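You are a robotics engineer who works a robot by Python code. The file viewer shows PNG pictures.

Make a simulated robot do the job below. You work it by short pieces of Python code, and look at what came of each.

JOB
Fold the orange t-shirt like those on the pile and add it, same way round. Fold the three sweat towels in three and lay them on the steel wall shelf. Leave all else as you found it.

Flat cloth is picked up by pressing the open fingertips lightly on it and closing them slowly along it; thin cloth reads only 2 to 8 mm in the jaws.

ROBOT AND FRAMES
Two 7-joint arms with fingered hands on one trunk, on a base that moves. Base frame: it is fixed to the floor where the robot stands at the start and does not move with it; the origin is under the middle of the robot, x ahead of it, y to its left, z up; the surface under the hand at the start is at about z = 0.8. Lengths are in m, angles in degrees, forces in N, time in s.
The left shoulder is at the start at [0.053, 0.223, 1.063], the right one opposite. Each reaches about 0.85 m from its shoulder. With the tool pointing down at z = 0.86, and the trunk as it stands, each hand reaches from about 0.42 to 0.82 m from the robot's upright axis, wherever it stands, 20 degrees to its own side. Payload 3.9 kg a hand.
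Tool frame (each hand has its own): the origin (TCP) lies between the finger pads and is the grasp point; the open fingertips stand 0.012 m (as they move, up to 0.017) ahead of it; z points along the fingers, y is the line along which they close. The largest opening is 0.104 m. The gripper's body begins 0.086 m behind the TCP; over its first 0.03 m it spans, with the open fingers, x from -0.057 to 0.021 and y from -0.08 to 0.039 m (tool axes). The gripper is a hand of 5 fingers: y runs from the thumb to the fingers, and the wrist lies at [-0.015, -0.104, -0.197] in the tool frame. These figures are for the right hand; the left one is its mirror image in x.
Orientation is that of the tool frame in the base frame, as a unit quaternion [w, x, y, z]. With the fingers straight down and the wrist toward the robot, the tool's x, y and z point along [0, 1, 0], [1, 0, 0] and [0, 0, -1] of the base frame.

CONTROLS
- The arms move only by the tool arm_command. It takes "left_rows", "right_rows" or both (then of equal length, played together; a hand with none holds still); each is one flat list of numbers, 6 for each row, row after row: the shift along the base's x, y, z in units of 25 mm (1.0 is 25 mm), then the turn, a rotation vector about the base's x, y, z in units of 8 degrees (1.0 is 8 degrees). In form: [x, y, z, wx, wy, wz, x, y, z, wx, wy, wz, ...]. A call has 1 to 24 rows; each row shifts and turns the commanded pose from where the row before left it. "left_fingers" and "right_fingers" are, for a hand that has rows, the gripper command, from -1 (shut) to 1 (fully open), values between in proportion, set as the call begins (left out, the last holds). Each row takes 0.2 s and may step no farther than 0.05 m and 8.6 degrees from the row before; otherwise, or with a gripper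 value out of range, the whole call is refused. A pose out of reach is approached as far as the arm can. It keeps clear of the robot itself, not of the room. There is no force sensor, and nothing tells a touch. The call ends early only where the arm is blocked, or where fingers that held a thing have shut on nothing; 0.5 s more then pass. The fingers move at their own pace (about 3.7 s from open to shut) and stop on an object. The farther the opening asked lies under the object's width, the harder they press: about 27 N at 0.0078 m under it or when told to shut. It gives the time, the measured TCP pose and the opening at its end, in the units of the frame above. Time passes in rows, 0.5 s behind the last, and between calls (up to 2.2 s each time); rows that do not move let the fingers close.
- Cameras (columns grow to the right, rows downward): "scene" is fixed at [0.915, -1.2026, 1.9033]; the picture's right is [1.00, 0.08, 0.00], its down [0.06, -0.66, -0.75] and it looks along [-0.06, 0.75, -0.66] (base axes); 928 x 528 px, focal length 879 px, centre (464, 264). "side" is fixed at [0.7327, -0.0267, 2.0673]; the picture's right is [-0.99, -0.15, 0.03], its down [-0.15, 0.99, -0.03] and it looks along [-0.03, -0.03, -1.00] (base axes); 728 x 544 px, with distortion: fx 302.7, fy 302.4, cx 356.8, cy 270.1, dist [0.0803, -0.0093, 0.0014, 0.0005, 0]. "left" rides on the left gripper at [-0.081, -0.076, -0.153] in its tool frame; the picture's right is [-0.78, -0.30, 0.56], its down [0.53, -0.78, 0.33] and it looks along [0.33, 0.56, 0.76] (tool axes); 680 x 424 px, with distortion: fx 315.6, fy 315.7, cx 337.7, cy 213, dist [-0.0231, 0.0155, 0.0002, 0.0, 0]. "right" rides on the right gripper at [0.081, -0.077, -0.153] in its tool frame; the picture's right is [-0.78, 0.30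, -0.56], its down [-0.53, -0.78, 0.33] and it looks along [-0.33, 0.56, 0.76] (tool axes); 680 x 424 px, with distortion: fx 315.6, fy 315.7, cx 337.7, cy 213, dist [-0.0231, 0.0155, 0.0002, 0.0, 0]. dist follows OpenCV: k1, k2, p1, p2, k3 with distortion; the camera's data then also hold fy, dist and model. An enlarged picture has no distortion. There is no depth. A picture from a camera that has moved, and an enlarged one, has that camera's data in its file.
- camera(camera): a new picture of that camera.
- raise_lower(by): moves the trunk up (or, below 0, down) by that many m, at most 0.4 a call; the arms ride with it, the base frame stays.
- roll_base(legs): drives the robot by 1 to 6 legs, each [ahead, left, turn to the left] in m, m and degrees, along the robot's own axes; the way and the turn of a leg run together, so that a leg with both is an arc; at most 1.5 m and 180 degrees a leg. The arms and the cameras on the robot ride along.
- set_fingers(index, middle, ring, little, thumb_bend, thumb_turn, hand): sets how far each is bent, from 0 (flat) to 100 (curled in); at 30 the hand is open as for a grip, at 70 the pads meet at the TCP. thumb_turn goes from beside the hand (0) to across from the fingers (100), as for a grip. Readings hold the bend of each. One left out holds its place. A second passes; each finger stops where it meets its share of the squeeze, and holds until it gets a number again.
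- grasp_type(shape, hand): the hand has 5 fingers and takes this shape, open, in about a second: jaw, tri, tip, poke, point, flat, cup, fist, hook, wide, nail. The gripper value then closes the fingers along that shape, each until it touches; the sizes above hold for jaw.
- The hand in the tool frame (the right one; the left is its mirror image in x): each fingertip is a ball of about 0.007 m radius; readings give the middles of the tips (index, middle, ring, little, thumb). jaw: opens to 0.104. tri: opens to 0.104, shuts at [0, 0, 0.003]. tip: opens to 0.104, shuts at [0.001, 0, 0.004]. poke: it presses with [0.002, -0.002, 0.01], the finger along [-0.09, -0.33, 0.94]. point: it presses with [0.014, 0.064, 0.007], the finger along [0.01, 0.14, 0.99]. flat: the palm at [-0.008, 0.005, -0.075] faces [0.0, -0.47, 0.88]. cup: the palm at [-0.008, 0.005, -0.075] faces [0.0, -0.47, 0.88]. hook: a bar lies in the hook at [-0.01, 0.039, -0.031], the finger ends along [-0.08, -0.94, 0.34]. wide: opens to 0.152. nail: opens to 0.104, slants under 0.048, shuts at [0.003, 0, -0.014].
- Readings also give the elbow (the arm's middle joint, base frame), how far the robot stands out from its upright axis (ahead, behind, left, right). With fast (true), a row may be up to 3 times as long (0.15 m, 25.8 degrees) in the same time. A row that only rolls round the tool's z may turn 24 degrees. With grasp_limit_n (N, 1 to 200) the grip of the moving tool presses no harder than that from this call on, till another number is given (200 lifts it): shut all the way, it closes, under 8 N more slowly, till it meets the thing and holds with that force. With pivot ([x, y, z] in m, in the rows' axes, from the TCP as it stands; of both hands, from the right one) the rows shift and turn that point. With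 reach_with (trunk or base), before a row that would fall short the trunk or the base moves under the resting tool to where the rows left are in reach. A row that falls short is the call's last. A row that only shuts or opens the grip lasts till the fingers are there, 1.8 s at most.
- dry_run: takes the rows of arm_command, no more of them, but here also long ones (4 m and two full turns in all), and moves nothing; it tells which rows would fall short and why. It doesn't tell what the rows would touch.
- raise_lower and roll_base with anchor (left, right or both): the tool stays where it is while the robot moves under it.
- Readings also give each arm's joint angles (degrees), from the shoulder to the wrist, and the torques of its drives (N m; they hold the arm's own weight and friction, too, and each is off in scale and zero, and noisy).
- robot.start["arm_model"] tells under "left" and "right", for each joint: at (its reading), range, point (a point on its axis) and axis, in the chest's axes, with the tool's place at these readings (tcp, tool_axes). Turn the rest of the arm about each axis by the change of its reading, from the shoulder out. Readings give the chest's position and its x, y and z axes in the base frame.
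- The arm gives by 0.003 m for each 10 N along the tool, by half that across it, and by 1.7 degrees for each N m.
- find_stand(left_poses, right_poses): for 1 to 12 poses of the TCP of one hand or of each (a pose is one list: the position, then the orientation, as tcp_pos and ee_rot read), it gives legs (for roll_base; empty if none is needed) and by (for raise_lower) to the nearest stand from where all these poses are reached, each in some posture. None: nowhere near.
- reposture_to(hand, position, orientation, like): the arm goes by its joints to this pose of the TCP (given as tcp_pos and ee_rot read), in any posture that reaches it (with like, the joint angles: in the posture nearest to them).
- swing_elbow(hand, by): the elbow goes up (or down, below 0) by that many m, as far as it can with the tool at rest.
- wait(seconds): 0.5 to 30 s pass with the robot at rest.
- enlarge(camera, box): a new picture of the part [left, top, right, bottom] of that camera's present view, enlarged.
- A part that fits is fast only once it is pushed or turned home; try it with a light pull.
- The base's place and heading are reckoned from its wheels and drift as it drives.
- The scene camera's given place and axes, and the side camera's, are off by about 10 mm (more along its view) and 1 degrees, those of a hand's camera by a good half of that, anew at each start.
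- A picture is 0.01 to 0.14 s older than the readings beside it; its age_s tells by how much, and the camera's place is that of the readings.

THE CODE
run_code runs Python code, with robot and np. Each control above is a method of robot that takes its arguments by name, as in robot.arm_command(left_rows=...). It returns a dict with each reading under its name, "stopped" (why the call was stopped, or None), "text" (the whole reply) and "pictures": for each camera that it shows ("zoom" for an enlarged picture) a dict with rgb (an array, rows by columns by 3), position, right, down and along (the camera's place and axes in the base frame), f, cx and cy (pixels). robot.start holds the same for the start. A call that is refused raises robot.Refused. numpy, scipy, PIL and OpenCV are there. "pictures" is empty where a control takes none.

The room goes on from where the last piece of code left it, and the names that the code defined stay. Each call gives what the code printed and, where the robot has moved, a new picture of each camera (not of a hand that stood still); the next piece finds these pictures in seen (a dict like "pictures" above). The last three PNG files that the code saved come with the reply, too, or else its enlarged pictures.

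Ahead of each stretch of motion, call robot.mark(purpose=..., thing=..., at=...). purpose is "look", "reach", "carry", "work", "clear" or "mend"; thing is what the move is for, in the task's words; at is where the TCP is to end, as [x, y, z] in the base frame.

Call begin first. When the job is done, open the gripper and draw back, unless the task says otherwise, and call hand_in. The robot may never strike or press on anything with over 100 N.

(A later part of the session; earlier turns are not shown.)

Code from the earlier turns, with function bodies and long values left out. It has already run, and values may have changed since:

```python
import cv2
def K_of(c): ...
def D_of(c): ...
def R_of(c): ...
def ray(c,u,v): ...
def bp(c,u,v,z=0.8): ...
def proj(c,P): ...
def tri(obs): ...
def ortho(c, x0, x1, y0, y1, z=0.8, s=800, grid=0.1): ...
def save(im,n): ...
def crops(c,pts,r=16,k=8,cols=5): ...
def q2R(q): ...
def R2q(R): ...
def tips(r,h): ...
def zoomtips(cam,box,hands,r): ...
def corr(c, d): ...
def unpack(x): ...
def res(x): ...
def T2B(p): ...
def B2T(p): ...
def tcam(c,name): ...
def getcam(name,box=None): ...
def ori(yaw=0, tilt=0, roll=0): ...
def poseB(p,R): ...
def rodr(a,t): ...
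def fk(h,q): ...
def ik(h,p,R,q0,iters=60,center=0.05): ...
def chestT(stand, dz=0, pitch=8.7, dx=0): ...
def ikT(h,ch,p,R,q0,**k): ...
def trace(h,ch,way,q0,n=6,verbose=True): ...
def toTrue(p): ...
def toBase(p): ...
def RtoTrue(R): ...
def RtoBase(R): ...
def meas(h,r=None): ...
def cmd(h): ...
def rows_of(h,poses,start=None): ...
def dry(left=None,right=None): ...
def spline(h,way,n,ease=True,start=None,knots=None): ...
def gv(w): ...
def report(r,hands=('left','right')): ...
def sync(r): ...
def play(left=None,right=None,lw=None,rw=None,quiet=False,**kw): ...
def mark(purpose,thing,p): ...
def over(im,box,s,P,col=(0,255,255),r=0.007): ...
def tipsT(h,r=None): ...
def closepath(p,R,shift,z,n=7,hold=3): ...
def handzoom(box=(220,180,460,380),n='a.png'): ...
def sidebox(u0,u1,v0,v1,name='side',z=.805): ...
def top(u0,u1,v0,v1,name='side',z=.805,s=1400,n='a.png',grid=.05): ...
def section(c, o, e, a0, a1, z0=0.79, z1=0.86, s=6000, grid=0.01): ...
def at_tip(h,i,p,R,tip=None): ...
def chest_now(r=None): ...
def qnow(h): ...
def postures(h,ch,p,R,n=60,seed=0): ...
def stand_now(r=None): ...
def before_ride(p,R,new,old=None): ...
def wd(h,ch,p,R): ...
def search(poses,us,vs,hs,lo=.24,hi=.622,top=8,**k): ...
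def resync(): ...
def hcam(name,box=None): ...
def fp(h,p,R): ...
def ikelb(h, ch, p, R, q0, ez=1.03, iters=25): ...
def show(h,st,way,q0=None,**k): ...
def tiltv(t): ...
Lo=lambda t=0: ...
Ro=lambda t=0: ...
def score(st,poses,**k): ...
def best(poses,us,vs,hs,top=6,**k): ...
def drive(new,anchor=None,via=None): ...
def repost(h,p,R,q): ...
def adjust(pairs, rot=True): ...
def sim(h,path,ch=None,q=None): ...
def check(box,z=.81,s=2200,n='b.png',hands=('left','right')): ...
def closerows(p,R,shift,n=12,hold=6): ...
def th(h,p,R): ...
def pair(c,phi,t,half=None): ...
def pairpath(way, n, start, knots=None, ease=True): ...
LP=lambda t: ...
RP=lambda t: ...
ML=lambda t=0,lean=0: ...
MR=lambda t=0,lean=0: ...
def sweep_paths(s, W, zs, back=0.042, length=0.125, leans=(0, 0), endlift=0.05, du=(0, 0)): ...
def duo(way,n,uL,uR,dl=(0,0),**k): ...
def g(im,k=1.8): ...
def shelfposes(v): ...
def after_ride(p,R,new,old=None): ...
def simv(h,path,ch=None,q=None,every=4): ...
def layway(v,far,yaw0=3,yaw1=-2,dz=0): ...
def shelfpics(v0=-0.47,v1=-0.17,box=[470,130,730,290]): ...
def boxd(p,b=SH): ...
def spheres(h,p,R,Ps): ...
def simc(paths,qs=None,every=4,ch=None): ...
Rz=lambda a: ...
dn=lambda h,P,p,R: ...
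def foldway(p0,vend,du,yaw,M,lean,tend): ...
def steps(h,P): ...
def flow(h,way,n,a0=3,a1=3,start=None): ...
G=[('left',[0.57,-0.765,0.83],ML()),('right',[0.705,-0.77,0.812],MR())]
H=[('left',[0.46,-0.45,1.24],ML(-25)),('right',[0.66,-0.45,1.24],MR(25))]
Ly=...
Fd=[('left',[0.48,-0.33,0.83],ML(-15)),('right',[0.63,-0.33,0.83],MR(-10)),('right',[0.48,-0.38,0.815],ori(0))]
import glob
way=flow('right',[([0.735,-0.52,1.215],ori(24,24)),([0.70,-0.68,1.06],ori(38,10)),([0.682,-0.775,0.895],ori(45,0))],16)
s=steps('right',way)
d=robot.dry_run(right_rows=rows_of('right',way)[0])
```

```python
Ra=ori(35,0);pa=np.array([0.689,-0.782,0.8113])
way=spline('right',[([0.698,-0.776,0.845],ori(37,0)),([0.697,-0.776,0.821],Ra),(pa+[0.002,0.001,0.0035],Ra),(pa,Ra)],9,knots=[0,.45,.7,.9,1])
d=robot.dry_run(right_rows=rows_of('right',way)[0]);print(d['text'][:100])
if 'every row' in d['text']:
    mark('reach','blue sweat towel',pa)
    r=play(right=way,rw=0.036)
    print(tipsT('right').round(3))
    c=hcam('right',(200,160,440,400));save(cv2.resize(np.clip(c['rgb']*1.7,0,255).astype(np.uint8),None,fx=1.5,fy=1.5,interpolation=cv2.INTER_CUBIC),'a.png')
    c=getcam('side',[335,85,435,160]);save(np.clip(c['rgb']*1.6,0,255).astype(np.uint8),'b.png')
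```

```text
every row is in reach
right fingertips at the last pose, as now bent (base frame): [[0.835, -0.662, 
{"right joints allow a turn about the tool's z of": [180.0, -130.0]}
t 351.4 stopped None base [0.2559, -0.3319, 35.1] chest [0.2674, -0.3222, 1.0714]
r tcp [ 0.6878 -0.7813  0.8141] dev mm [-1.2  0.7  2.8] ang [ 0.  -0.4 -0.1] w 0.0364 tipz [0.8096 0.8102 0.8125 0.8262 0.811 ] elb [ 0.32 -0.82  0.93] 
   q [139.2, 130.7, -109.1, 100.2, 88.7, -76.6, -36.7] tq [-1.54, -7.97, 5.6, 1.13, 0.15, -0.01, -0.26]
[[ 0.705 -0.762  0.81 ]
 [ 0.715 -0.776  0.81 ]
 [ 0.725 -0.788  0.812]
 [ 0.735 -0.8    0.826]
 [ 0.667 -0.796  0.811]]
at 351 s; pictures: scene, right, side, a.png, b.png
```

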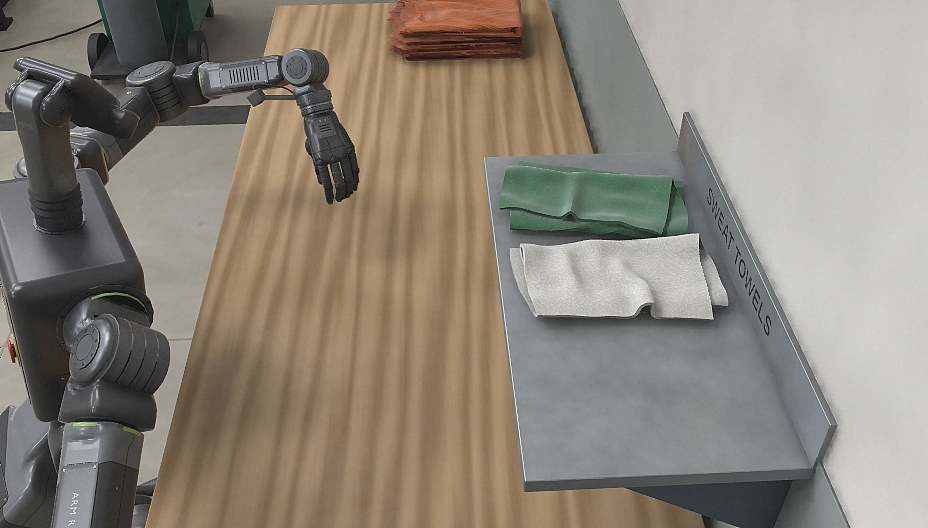

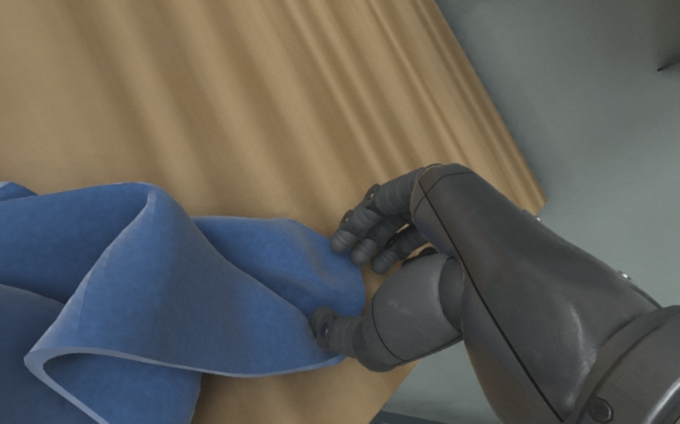

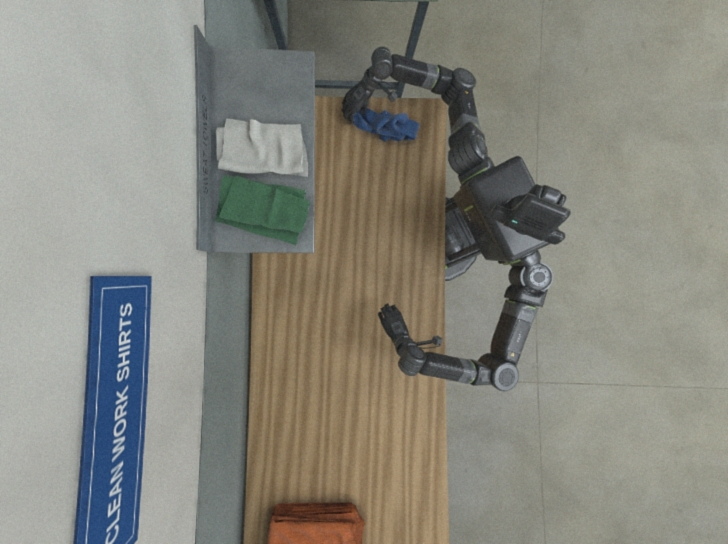

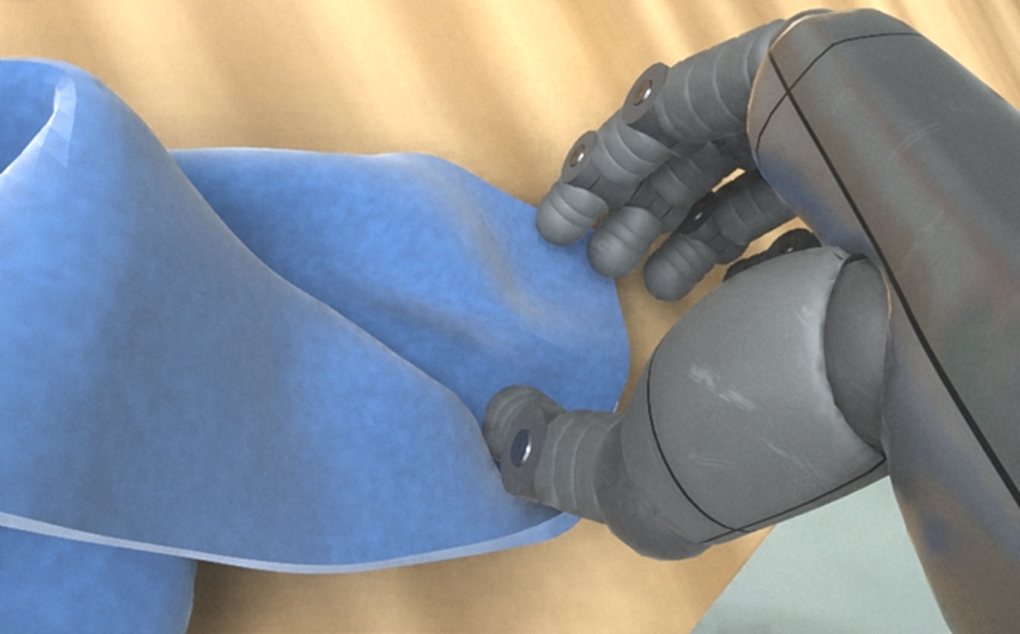

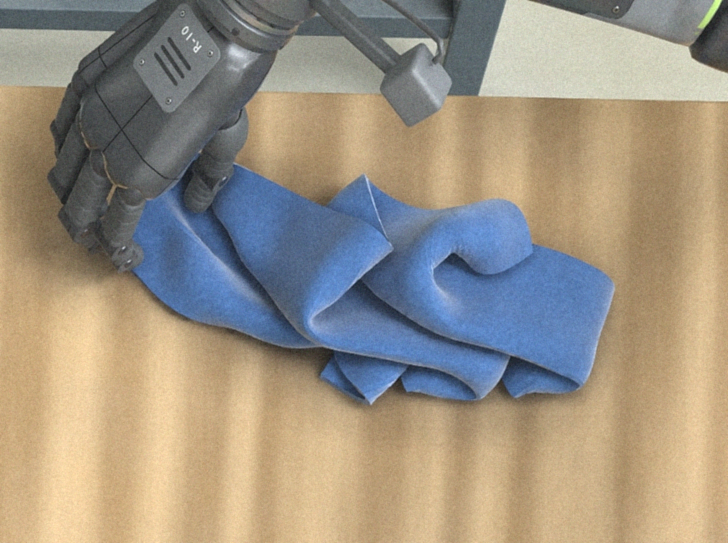

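```python
sh=Ra.apply([0,-0.003,0])
mark('work','blue sweat towel',pa+sh)
r=play(right=closerows(pa,Ra,sh,n=8,hold=5),rw=0.0,grasp_limit_n=7.5)
print(r['right_fingertips'],r['right_bend'])
c=hcam('right',(200,160,440,400));save(cv2.resize(np.clip(c['rgb']*1.7,0,255).astype(np.uint8),None,fx=1.5,fy=1.5,interpolation=cv2.INTER_CUBIC),'a.png')
```

```text
{"right joints allow a turn about the tool's z of": [180.0, -130.0]}
t 356.2 stopped None base [0.2558, -0.3319, 35.1] chest [0.2673, -0.322, 1.0714]
r tcp [ 0.6854 -0.7827  0.8153] dev mm [-1.1  1.   4. ] ang [ 0.1 -0.3 -0.1] w 0.0 tipz [0.8115 0.8104 0.8146 0.8288 0.8108] elb [ 0.32 -0.82  0.93] 
   q [138.9, 130.9, -108.6, 100.3, 89.0, -77.0, -36.9] tq [-0.9, -6.56, 5.56, 0.46, -0.16, -0.2, -0.28]
[[0.0068, 0.0033, 0.0038], [-0.0114, 0.0043, 0.0049], [-0.0268, -0.0009, 0.0008], [-0.0429, 0.0019, -0.0134], [-0.0014, -0.0132, 0.0044]] [69.0, 70.0, 72.0, 72.0, 70.0, 100.0]
at 356 s; pictures: scene, right, side, a.png
```

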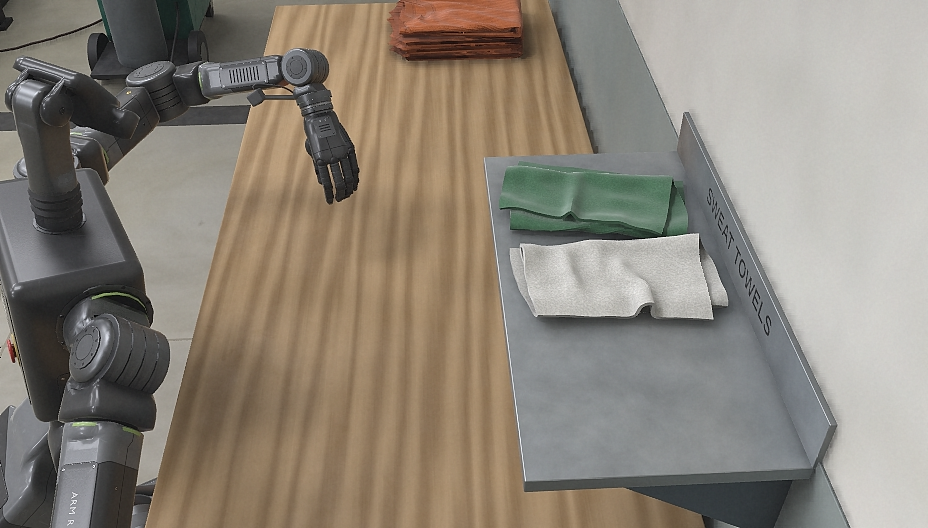

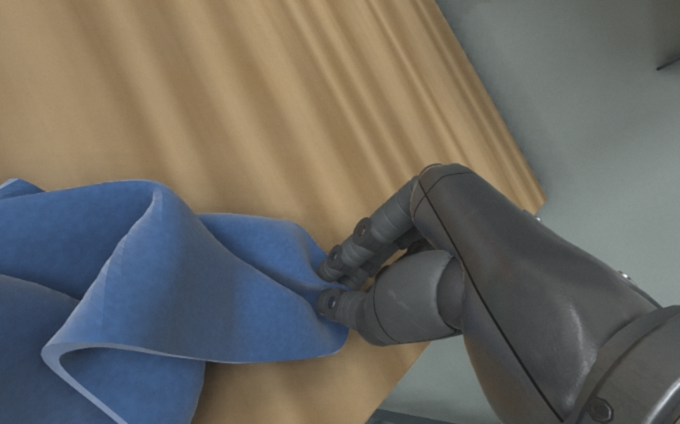

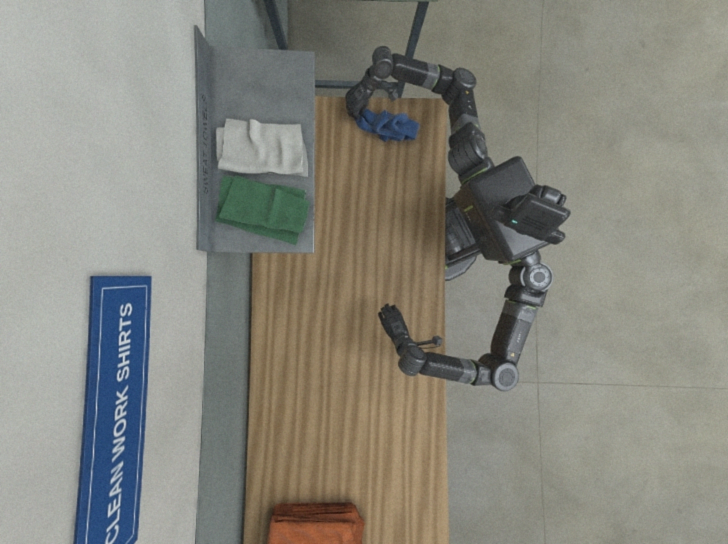

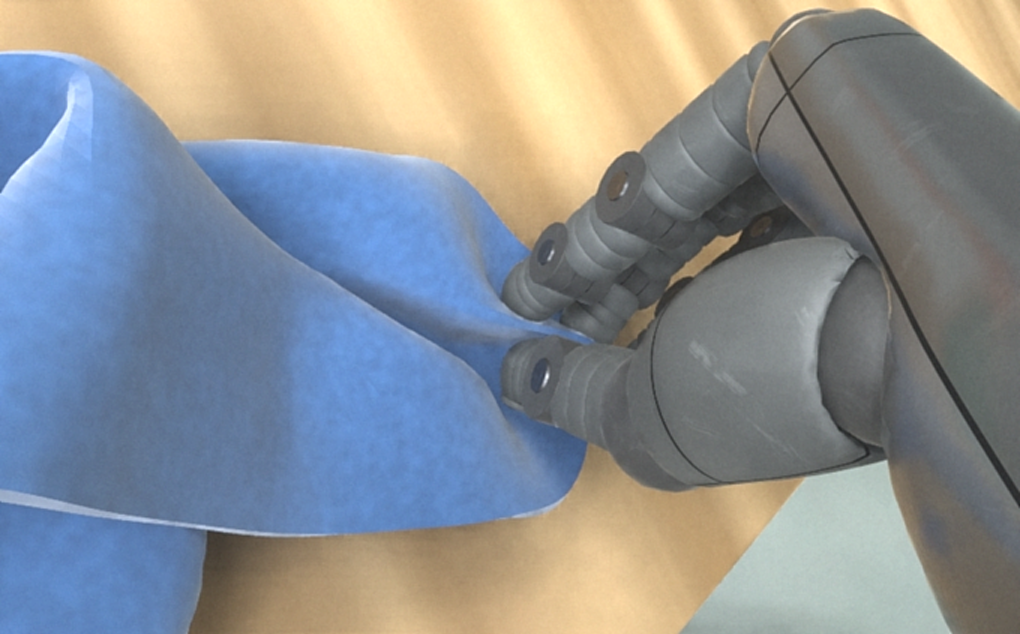

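```python
way=flow('right',[([0.675,-0.765,0.92],ori(33,5)),([0.67,-0.70,1.08],ori(28,22)),([0.68,-0.55,1.25],ori(20,44)),([0.69,-0.38,1.325],ori(12,55)),([0.69,-0.25,1.33],ori(8,56))],24)
s=steps('right',way);print(s)
qs=simc({'right':way,'left':[cmd('left')]},every=4)
d=robot.dry_run(right_rows=rows_of('right',way)[0]);print(d['text'][:200])
if 'every row' in d['text'] and s[0]<0.0498 and s[1]<8.5:
    mark('work','blue sweat towel',way[-1][0])
    r=play(right=way)
    print(r['right_fingertips'])
    CS=getcam('scene',[260,40,540,380]);save(np.clip(CS['rgb']*1.3,0,255).astype(np.uint8),'b.png')
    CO=getcam('side',[310,180,420,280]);save(np.clip(CO['rgb']*1.5,0,255).astype(np.uint8),'c.png')
    CL=hcam('left');save(cv2.resize(np.clip(CL['rgb']*1.5,0,255).astype(np.uint8),None,fx=1.5,fy=1.5,interpolation=cv2.INTER_CUBIC),'a.png')
```

```text
(np.float64(0.04124726788177855), np.float64(4.714508062509339))
0 r [ 0.69 -0.78  0.82] e0.000 q[ 138  130 -107  101   90  -77  -36] elbz 0.94 sh 0.195 | l [0.55 0.03 0.93] e0.000 q[ 95  47 -74  88 117 -81 -54] elbz 1.06 sh 0.304 hh 0.694
4 r [ 0.67 -0.76  0.95] e0.000 q[133 127 -88 109  97 -85 -23] elbz 0.96 sh 0.122 | l [0.55 0.03 0.93] e0.000 q[ 95  47 -73  88 117 -81 -54] elbz 1.06 sh 0.304 hh 0.681
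8 r [ 0.67 -0.69  1.09] e0.000 q[134 120 -69 117 100 -84  -1] elbz 0.98 sh 0.100 | l [0.55 0.03 0.93] e0.000 q[ 94  47 -73  88 117 -82 -53] elbz 1.06 sh 0.304 hh 0.651
12 r [ 0.68 -0.59  1.21] e0.000 q[132 102 -56 125  88 -81  27] elbz 1.05 sh 0.142 | l [0.55 0.03 0.93] e0.000 q[ 94  47 -72  88 116 -82 -53] elbz 1.06 sh 0.304 hh 0.589
16 r [ 0.69 -0.46  1.3 ] e0.000 q[132  70 -54 127  60 -97  52] elbz 1.15 sh 0.193 | l [0.55 0.03 0.93] e0.000 q[ 94  47 -72  88 116 -82 -53] elbz 1.05 sh 0.304 hh 0.491
20 r [ 0.69 -0.31  1.33] e0.000 q[ 134   39  -68  118   38 -109   66] elbz 1.23 sh 0.179 | l [0.55 0.03 0.93] e0.000 q[ 93  47 -72  88 116 -82 -53] elbz 1.05 sh 0.304 hh 0.368
23 r [ 0.69 -0.25  1.33] e0.000 q[ 135   29  -73  110   34 -110   70] elbz 1.25 sh 0.189 | l [0.55 0.03 0.93] e0.000 q[ 93  47 -71  88 116 -82 -53] elbz 1.05 sh 0.304 hh 0.314
min shelf 0.094, hands 0.314
every row is in reach
right fingertips at the last pose, as now bent (base frame): [[0.747, -0.152, 1.33], [0.753, -0.169, 1.331], [0.752, -0.186, 1.33], [0.747, -0.205, 1.339], [0.741, -0.163, 1.317]
{"right joints allow a turn about the tool's z of": [110.0, -220.0]}
t 362.1 stopped None base [0.2558, -0.3319, 35.1] chest [0.2682, -0.32, 1.0711]
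r tcp [ 0.6881 -0.2497  1.3301] dev mm [-1.9  0.3  0.1] ang [ 0.   0.1 -0. ] w 0.0 tipz [1.3307 1.3306 1.3289 1.3392 1.3179] elb [ 0.58 -0.56  1.27] 
   q [142.2, 31.0, -80.3, 110.4, 40.4, -106.9, 74.8] tq [12.9, 0.35, 6.2, -3.94, -1.31, 0.32, -0.19]
[[0.0068, 0.0033, 0.0038], [-0.0124, 0.0046, 0.0059], [-0.0268, -0.0009, 0.0008], [-0.0429, 0.0019, -0.0134], [-0.0021, -0.012, 0.004]]
at 363 s; pictures: scene, right, side, b.png, c.png, a.png
```

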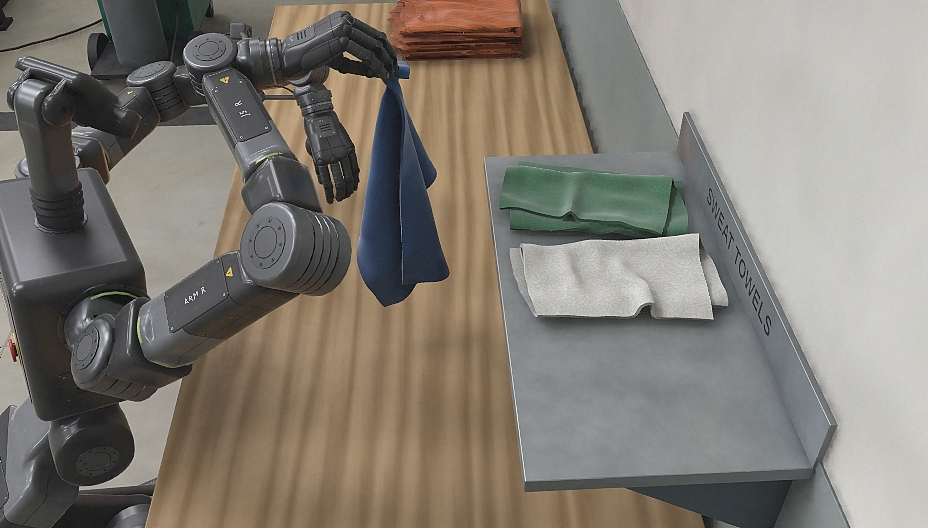

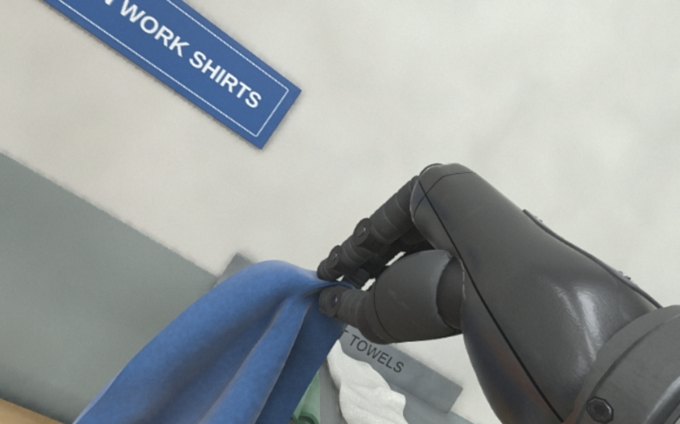

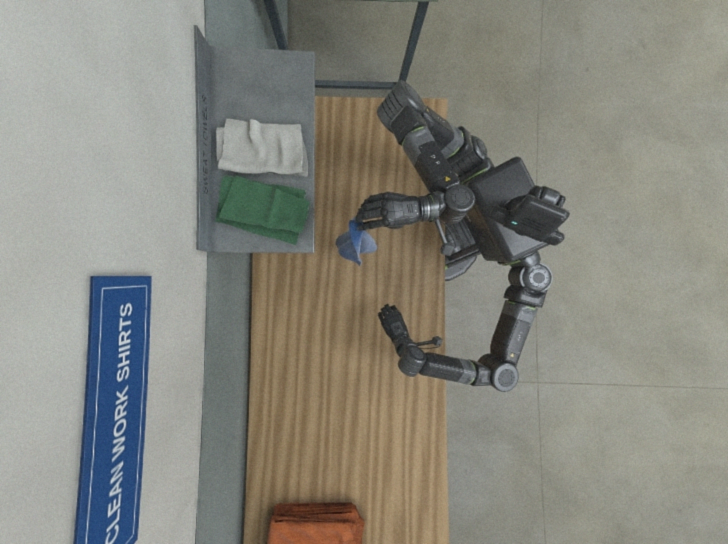

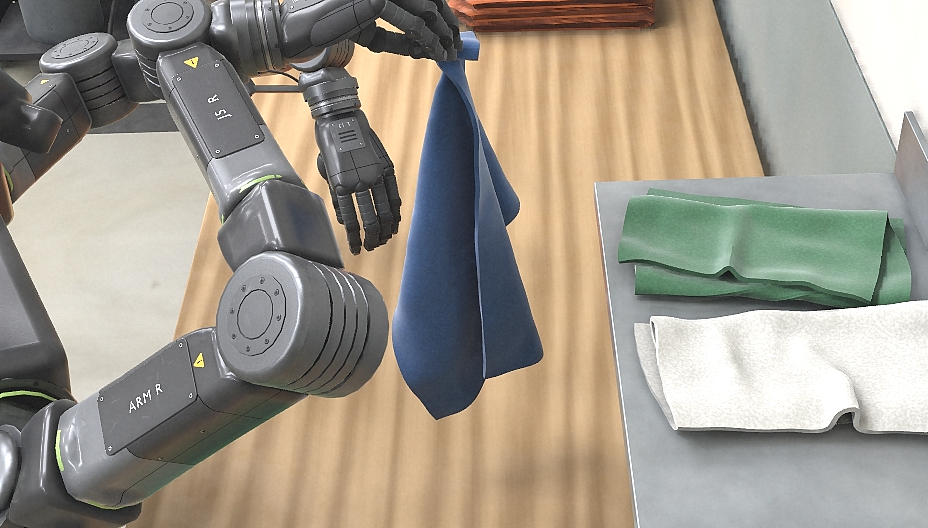

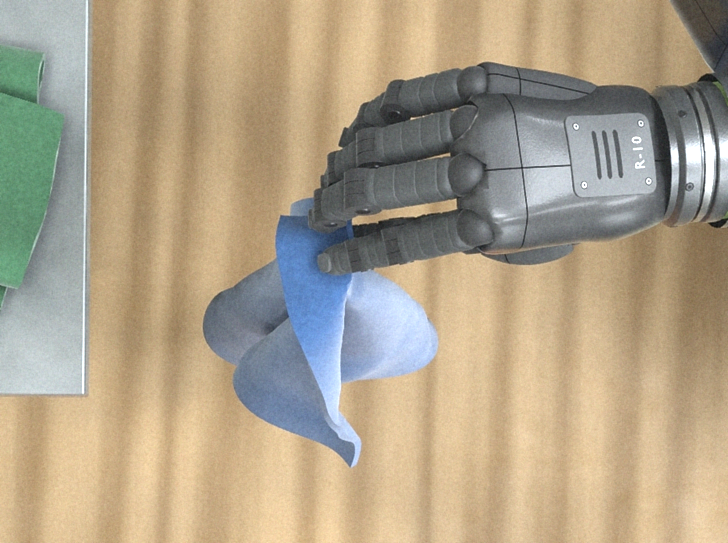

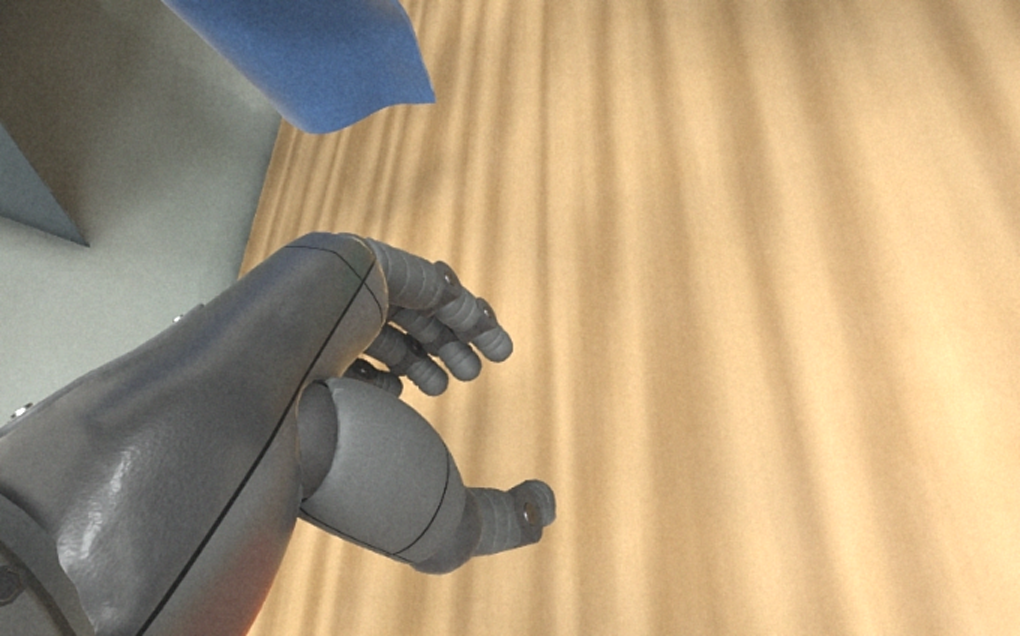

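```python
pR,RR=meas('right')
for z in(1.09,1.11,1.13): 
    P=bp(CO,353,466,z);print(P.round(3),np.linalg.norm(P-pR).round(3),bp(CO,236,380,z-0.1).round(3))
print('bottom',tri([(CS,437,420),(CL,435/1.5,102/1.5)]),'flute',tri([(CS,519,205),(CO,235,380)]))
P=bp(CO,353,466,1.11);rel=P-pR
pH=np.array([0.715,-0.40,1.315]);RH=MR(45)
P2=pH+Rz(82).apply(rel);print('P2',P2.round(3))
def LG(yaw,lean,t=0): return Rz(yaw+90)*ML(t,lean)
RLg=LG(-65,50)
Rp=flow('right',[(pH,RH)],14)
Lp=flow('left',[([0.53,-0.16,1.06],LG(-66,25)),(P2-RLg.apply([0,0,0.07]),RLg)],14)
print(steps('right',Rp),steps('left',Lp))
qs=simc({'left':Lp,'right':Rp},every=3)
L2=spline('left',[(P2+RLg.apply([0,0,0.02]),RLg)],4,start=Lp[-1]);qs=simc({'left':L2,'right':Rp[-1:]},qs)
L3=spline('left',[([0.50,-0.45,1.215],ML(-25,5))],10,start=L2[-1]);R3=spline('right',[([0.705,-0.45,1.215],MR(28))],10,start=Rp[-1]);qs=simc({'left':L3,'right':R3},qs)
L4=spline('left',[([0.50,-0.33,1.04],ML(-25,0)),([0.50,-0.09,0.83],ML(-25,0))],16,start=L3[-1]);R4=spline('right',[([0.705,-0.33,1.04],MR(12)),([0.705,-0.09,0.83],MR(0))],16,start=R3[-1]);qs=simc({'left':L4,'right':R4},qs)
```

```text
[ 0.675 -0.157  1.09 ] 0.258 [ 0.746 -0.215  0.99 ]
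[ 0.676 -0.156  1.11 ] 0.24 [ 0.745 -0.213  1.01 ]
[ 0.677 -0.155  1.13 ] 0.222 [ 0.745 -0.211  1.03 ]
bottom (array([ 0.65881367, -0.25206856,  0.87496034]), [0.002708517804894924, 0.002708517804894897]) flute (array([ 0.7477565 , -0.20420629,  1.11787049]), [0.004081273899634015, 0.00408127389963431])
P2 [ 0.62  -0.399  1.095]
(np.float64(0.014134653780690941), np.float64(7.6409671212014505)) (np.float64(0.047293721186105135), np.float64(5.032344390477819))
0 l [0.55 0.02 0.94] e0.000 q[ 96  48 -74  92 117 -80 -51] elbz 1.06 sh 0.298 | r [ 0.69 -0.25  1.33] e0.000 q[ 142   33  -80  111   41 -104   74] elbz 1.26 sh 0.210 hh 0.308
3 l [ 0.53 -0.06  1.  ] e0.000 q[103  48 -71 110 110 -72 -33] elbz 1.09 sh 0.258 | r [ 0.7  -0.28  1.33] e0.000 q[138  48 -72 117  51 -86  64] elbz 1.22 sh 0.186 hh 0.268
6 l [ 0.53 -0.18  1.07] e0.000 q[117  34 -71 121  95 -67  -6] elbz 1.16 sh 0.249 | r [ 0.7  -0.32  1.32] e0.000 q[131  63 -63 112  76 -61  37] elbz 1.16 sh 0.188 hh 0.214
9 l [ 0.55 -0.31  1.12] e0.000 q[130  10 -73 116  80 -70  13] elbz 1.24 sh 0.245 | r [ 0.71 -0.37  1.32] e0.000 q[122  68 -56  96 115 -58  -3] elbz 1.13 sh 0.185 hh 0.162
12 l [ 0.57 -0.41  1.14] e0.000 q[138  -8 -75 103  73 -71  17] elbz 1.27 sh 0.227 | r [ 0.71 -0.4   1.32] e0.000 q[117  64 -51  80 134 -73 -23] elbz 1.13 sh 0.160 hh 0.141
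13 l [ 0.57 -0.42  1.14] e0.000 q[139 -10 -75 101  72 -71  17] elbz 1.28 sh 0.224 | r [ 0.72 -0.4   1.32] e0.000 q[117  63 -50  78 135 -75 -24] elbz 1.13 sh 0.156 hh 0.141
min shelf 0.156, hands 0.141
0 l [ 0.58 -0.42  1.13] e0.000 q[137  -9 -77 101  70 -70  17] elbz 1.27 sh 0.212 | r [ 0.72 -0.4   1.32] e0.000 q[117  63 -50  78 135 -76 -24] elbz 1.13 sh 0.155 hh 0.139
3 l [ 0.63 -0.39  1.08] e0.000 q[130  -8 -84 101  63 -64  16] elbz 1.23 sh 0.162 | r [ 0.72 -0.4   1.32] e0.000 q[116  63 -48  78 134 -76 -24] elbz 1.13 sh 0.154 hh 0.148
min shelf 0.154, hands 0.139
0 l [ 0.63 -0.4   1.09] e0.000 q[129  -7 -82 100  66 -63  14] elbz 1.23 sh 0.168 | r [ 0.71 -0.4   1.31] e0.000 q[115  63 -48  78 134 -77 -24] elbz 1.12 sh 0.154 hh 0.138
4 l [ 0.57 -0.42  1.15] e0.000 q[123  -2 -67  95  93 -60  -3] elbz 1.21 sh 0.223 | r [ 0.71 -0.43  1.27] e0.000 q[112  67 -47  82 133 -82 -25] elbz 1.11 sh 0.139 hh 0.101
8 l [ 0.51 -0.45  1.21] e0.000 q[116  -6 -54  87 114 -63 -12] elbz 1.18 sh 0.286 | r [ 0.71 -0.45  1.22] e0.000 q[110  71 -48  86 132 -87 -26] elbz 1.10 sh 0.110 hh 0.105
9 l [ 0.5  -0.45  1.22] e0.000 q[116  -7 -53  86 116 -63 -13] elbz 1.17 sh 0.295 | r [ 0.7  -0.45  1.22] e0.000 q[109  72 -48  86 132 -88 -26] elbz 1.10 sh 0.107 hh 0.105
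min shelf 0.107, hands 0.101
0 l [ 0.5  -0.44  1.2 ] e0.000 q[113  -5 -53  89 116 -63 -13] elbz 1.16 sh 0.291 | r [ 0.7  -0.44  1.2 ] e0.000 q[108  72 -48  88 131 -86 -26] elbz 1.10 sh 0.099 hh 0.104
4 l [ 0.5  -0.38  1.1 ] e0.000 q[ 98   5 -57 102 115 -62 -18] elbz 1.08 sh 0.265 | r [ 0.7  -0.38  1.11] e0.000 q[100  71 -54 100 123 -78 -25] elbz 1.08 sh 0.064 hh 0.096
8 l [ 0.5  -0.27  0.98] e0.000 q[ 79  23 -58 111 116 -67 -35] elbz 0.97 sh 0.265 | r [ 0.7  -0.28  0.98] e0.000 q[ 93  57 -65 105 104 -67 -16] elbz 1.06 sh 0.058 hh 0.091
12 l [ 0.5  -0.15  0.87] e0.000 q[ 64  37 -54 104 120 -76 -61] elbz 0.92 sh 0.314 | r [ 0.7  -0.15  0.88] e0.000 q[ 89  36 -75  92  88 -61 -10] elbz 1.02 sh 0.065 hh 0.085
15 l [ 0.5  -0.09  0.83] e0.000 q[ 60  41 -53  95 122 -82 -73] elbz 0.92 sh 0.351 | r [ 0.7  -0.09  0.83] e0.000 q[ 87  24 -78  79  85 -58 -11] elbz 1.01 sh 0.088 hh 0.083
min shelf 0.055, hands 0.083
at 363 s; pictures: none, as the robot has not moved
```

```python
Rp=flow('right',[(pH,RH)],16)
Lp=flow('left',[([0.53,-0.16,1.06],LG(-66,25)),(P2-RLg.apply([0,0,0.075]),RLg)],16)
d=robot.dry_run(left_rows=rows_of('left',Lp)[0],right_rows=rows_of('right',Rp)[0]);print(d['text'][:200])
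if 'every row' in d['text']:
    mark('reach','blue sweat towel',Lp[-1][0])
    r=play(Lp,Rp,lw=0.055)
    print(r['right_fingertips'])
    CS=getcam('scene',[240,100,520,440]);save(np.clip(CS['rgb']*1.3,0,255).astype(np.uint8),'b.png')
    CO=getcam('side',[320,140,420,230]);save(np.clip(CO['rgb']*1.5,0,255).astype(np.uint8),'c.png')
    CL=hcam('left');save(cv2.resize(np.clip(CL['rgb']*1.5,0,255).astype(np.uint8),None,fx=1.5,fy=1.5,interpolation=cv2.INTER_CUBIC),'a.png')
```

```text
left hand would fall short: row 12, 13, 14, 15, 16 (row 12: the arm would meet the robot's body; short by 0.016 m and 1.0 degrees; another posture of the arm reaches the last pose; with reach_with the
at 366 s; pictures: scene, side
```

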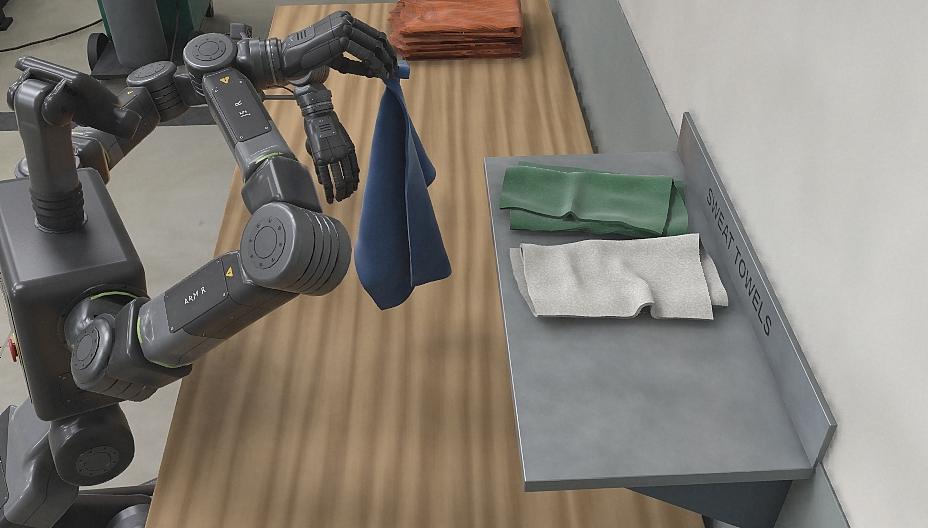

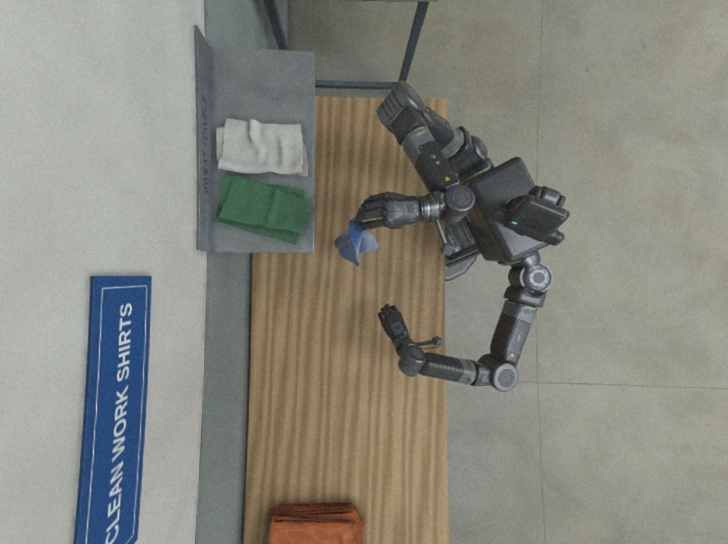

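```python
def trial(pH,lean,vh=-0.39,uL=0.525,uR=0.73):
    P2=pH+Rz(82).apply(rel);RLg=LG(-65,lean)
    Rp=flow('right',[(pH,RH)],16);Lp=flow('left',[([0.53,-0.10,1.04],LG(-66,25)),(P2-RLg.apply([0,0,0.075]),RLg)],16)
    L=Lp[1::2]+[(P2+RLg.apply([0,0,0.02]),RLg)];R=Rp[1::2]+Rp[-1:]
    L3=spline('left',[([uL,vh,1.215],ML(-25,3))],4,start=L[-1]);R3=spline('right',[([uR,vh,1.215],MR(28))],4,start=R[-1])
    L4=spline('left',[([uL,vh+.12,1.04],ML(-22,0)),([uL,vh+.36,0.83],ML(-20,0))],8,start=L3[-1]);R4=spline('right',[([uR,vh+.12,1.04],MR(15)),([uR,vh+.36,0.83],MR(0))],8,start=R3[-1])
    d=robot.dry_run(left_rows=rows_of('left',L+L3+L4)[0],right_rows=rows_of('right',R+R3+R4)[0]);print(d['text'][:420].split('fingertips')[0])
    return Lp,Rp,P2,RLg,L+L3+L4,R+R3+R4
o=trial(np.array([0.735,-0.27,1.315]),45)
simc({'left':o[4],'right':o[5]},every=2);0
```

```text
every row is in reach
left 
0 l [0.54 0.01 0.95] e0.000 q[ 96  49 -73  95 115 -78 -50] elbz 1.06 sh 0.295 | r [ 0.69 -0.25  1.33] e0.000 q[ 141   34  -79  112   42 -101   73] elbz 1.26 sh 0.205 hh 0.301
2 l [ 0.53 -0.07  1.02] e0.000 q[106  49 -70 117 104 -68 -29] elbz 1.10 sh 0.260 | r [ 0.71 -0.26  1.32] e0.000 q[134  49 -70 113  55 -74  58] elbz 1.20 sh 0.174 hh 0.247
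4 l [ 0.54 -0.18  1.09] e0.000 q[119  34 -71 122  90 -67  -7] elbz 1.17 sh 0.242 | r [ 0.72 -0.26  1.32] e0.000 q[126  56 -64 101  87 -52  23] elbz 1.16 sh 0.164 hh 0.191
6 l [ 0.58 -0.27  1.14] e0.000 q[128  14 -73 112  80 -69   2] elbz 1.23 sh 0.211 | r [ 0.73 -0.27  1.32] e0.000 q[117  50 -55  80 121 -61 -16] elbz 1.15 sh 0.141 hh 0.137
8 l [ 0.65 -0.26  1.08] e0.000 q[120  12 -80 106  69 -61  -1] elbz 1.19 sh 0.141 | r [ 0.74 -0.27  1.32] e0.000 q[116  48 -53  75 125 -65 -22] elbz 1.14 sh 0.132 hh 0.144
10 l [ 0.59 -0.33  1.15] e0.000 q[118   9 -66  95 104 -63 -17] elbz 1.18 sh 0.200 | r [ 0.73 -0.33  1.27] e0.000 q[113  56 -52  79 126 -74 -23] elbz 1.13 sh 0.127 hh 0.098
12 l [ 0.52 -0.39  1.22] e0.000 q[114   0 -54  83 125 -68 -22] elbz 1.17 sh 0.270 | r [ 0.73 -0.39  1.22] e0.000 q[111  64 -52  83 127 -83 -26] elbz 1.11 sh 0.089 hh 0.104
14 l [ 0.52 -0.34  1.13] e0.000 q[103   9 -57  94 123 -68 -25] elbz 1.10 sh 0.246 | r [ 0.73 -0.34  1.13] e0.000 q[103  63 -57  93 122 -75 -25] elbz 1.09 sh 0.051 hh 0.096
16 l [ 0.52 -0.24  1.01] e0.000 q[ 86  24 -58 103 121 -72 -39] elbz 1.01 sh 0.236 | r [ 0.73 -0.24  1.01] e0.000 q[ 96  52 -67  96 106 -64 -19] elbz 1.06 sh 0.032 hh 0.087
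18 l [ 0.52 -0.12  0.89] e0.000 q[ 73  37 -57  97 122 -81 -62] elbz 0.96 sh 0.290 | r [ 0.73 -0.12  0.89] e0.000 q[ 92  30 -77  81  93 -58 -15] elbz 1.04 sh 0.037 hh 0.083
20 l [ 0.52 -0.03  0.83] e0.000 q[ 68  41 -57  83 122 -89 -79] elbz 0.94 sh 0.351 | r [ 0.73 -0.03  0.83] e0.000 q[ 90  11 -81  58  91 -57 -20] elbz 1.02 sh 0.084 hh 0.081
min shelf 0.030, hands 0.081
at 368 s; pictures: scene, side
```

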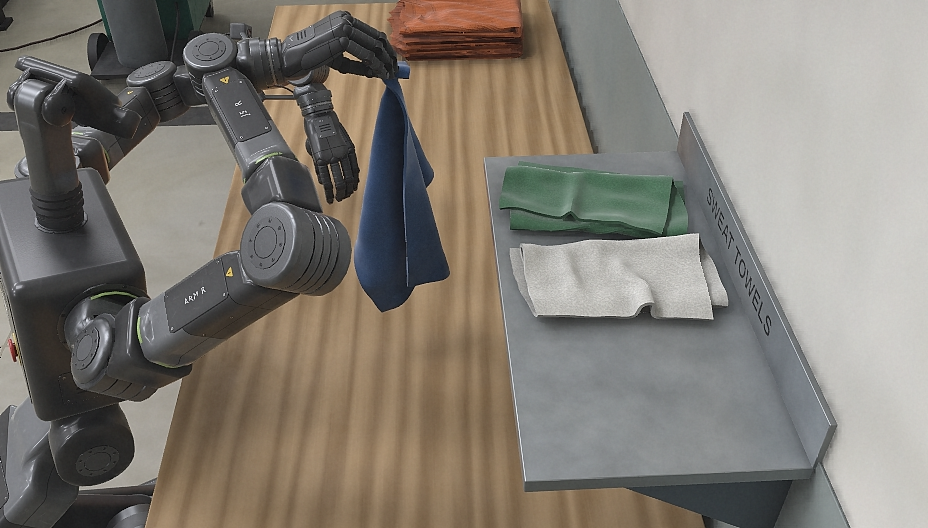

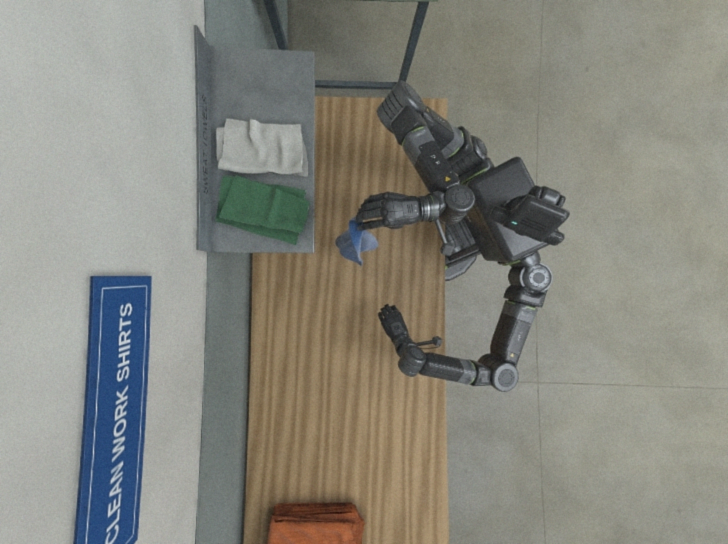

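```python
Lp,Rp,P2,RLg=o[:4]
print(steps('left',Lp),steps('right',Rp))
mark('reach','blue sweat towel',Lp[-1][0])
r=play(Lp,Rp,lw=0.055)
print(r['right_fingertips'])
def hangpics():
    global CS,CO,CL
    CS=getcam('scene',[270,50,530,370]);save(np.clip(CS['rgb']*1.3,0,255).astype(np.uint8),'b.png')
    CO=getcam('side',[315,180,415,270]);save(np.clip(CO['rgb']*1.5,0,255).astype(np.uint8),'c.png')
    CL=hcam('left');save(cv2.resize(np.clip(CL['rgb']*1.5,0,255).astype(np.uint8),None,fx=1.5,fy=1.5,interpolation=cv2.INTER_CUBIC),'a.png')
hangpics()
```

```text
(np.float64(0.03161883741461318), np.float64(4.8764411699456)) (np.float64(0.003989556679632525), np.float64(6.401891371817448))
{"left joints allow a turn about the tool's z of": [100.0, -110.0], "right joints allow a turn about the tool's z of": [160.0, -60.0]}
t 372.4 stopped None base [0.2558, -0.3319, 35.1] chest [0.2683, -0.3226, 1.0745]
l tcp [ 0.5912 -0.2915  1.1478] dev mm [-1.   0.2 -0.1] ang [-0.1 -0.   0.1] w 0.0549 tipz [1.1409 1.1529 1.1664 1.1855 1.1455] elb [0.35 0.04 1.24] 
   q [128.9, 10.8, -73.5, 109.0, 78.4, -68.7, 3.4] tq [11.17, 2.09, 8.97, -4.81, -0.79, 0.43, 0.14]
r tcp [ 0.7328 -0.2706  1.3147] dev mm [-2.2 -0.6 -0.3] ang [0.3 0.2 0.1] w 0.0 tipz [1.3153 1.3133 1.3134 1.3253 1.3026] elb [ 0.63 -0.63  1.14] 
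   q [114.2, 48.3, -51.3, 76.0, 124.2, -65.2, -21.0] tq [15.09, -0.94, 6.41, -0.59, 0.5, 1.3, -0.29]
[[0.0071, 0.0044, 0.0037], [-0.0117, 0.003, 0.005], [-0.0268, -0.0009, 0.0008], [-0.0429, 0.0019, -0.0134], [-0.0004, -0.0131, 0.004]]
at 374 s; pictures: scene, right, left, side, b.png, c.png, a.png
```

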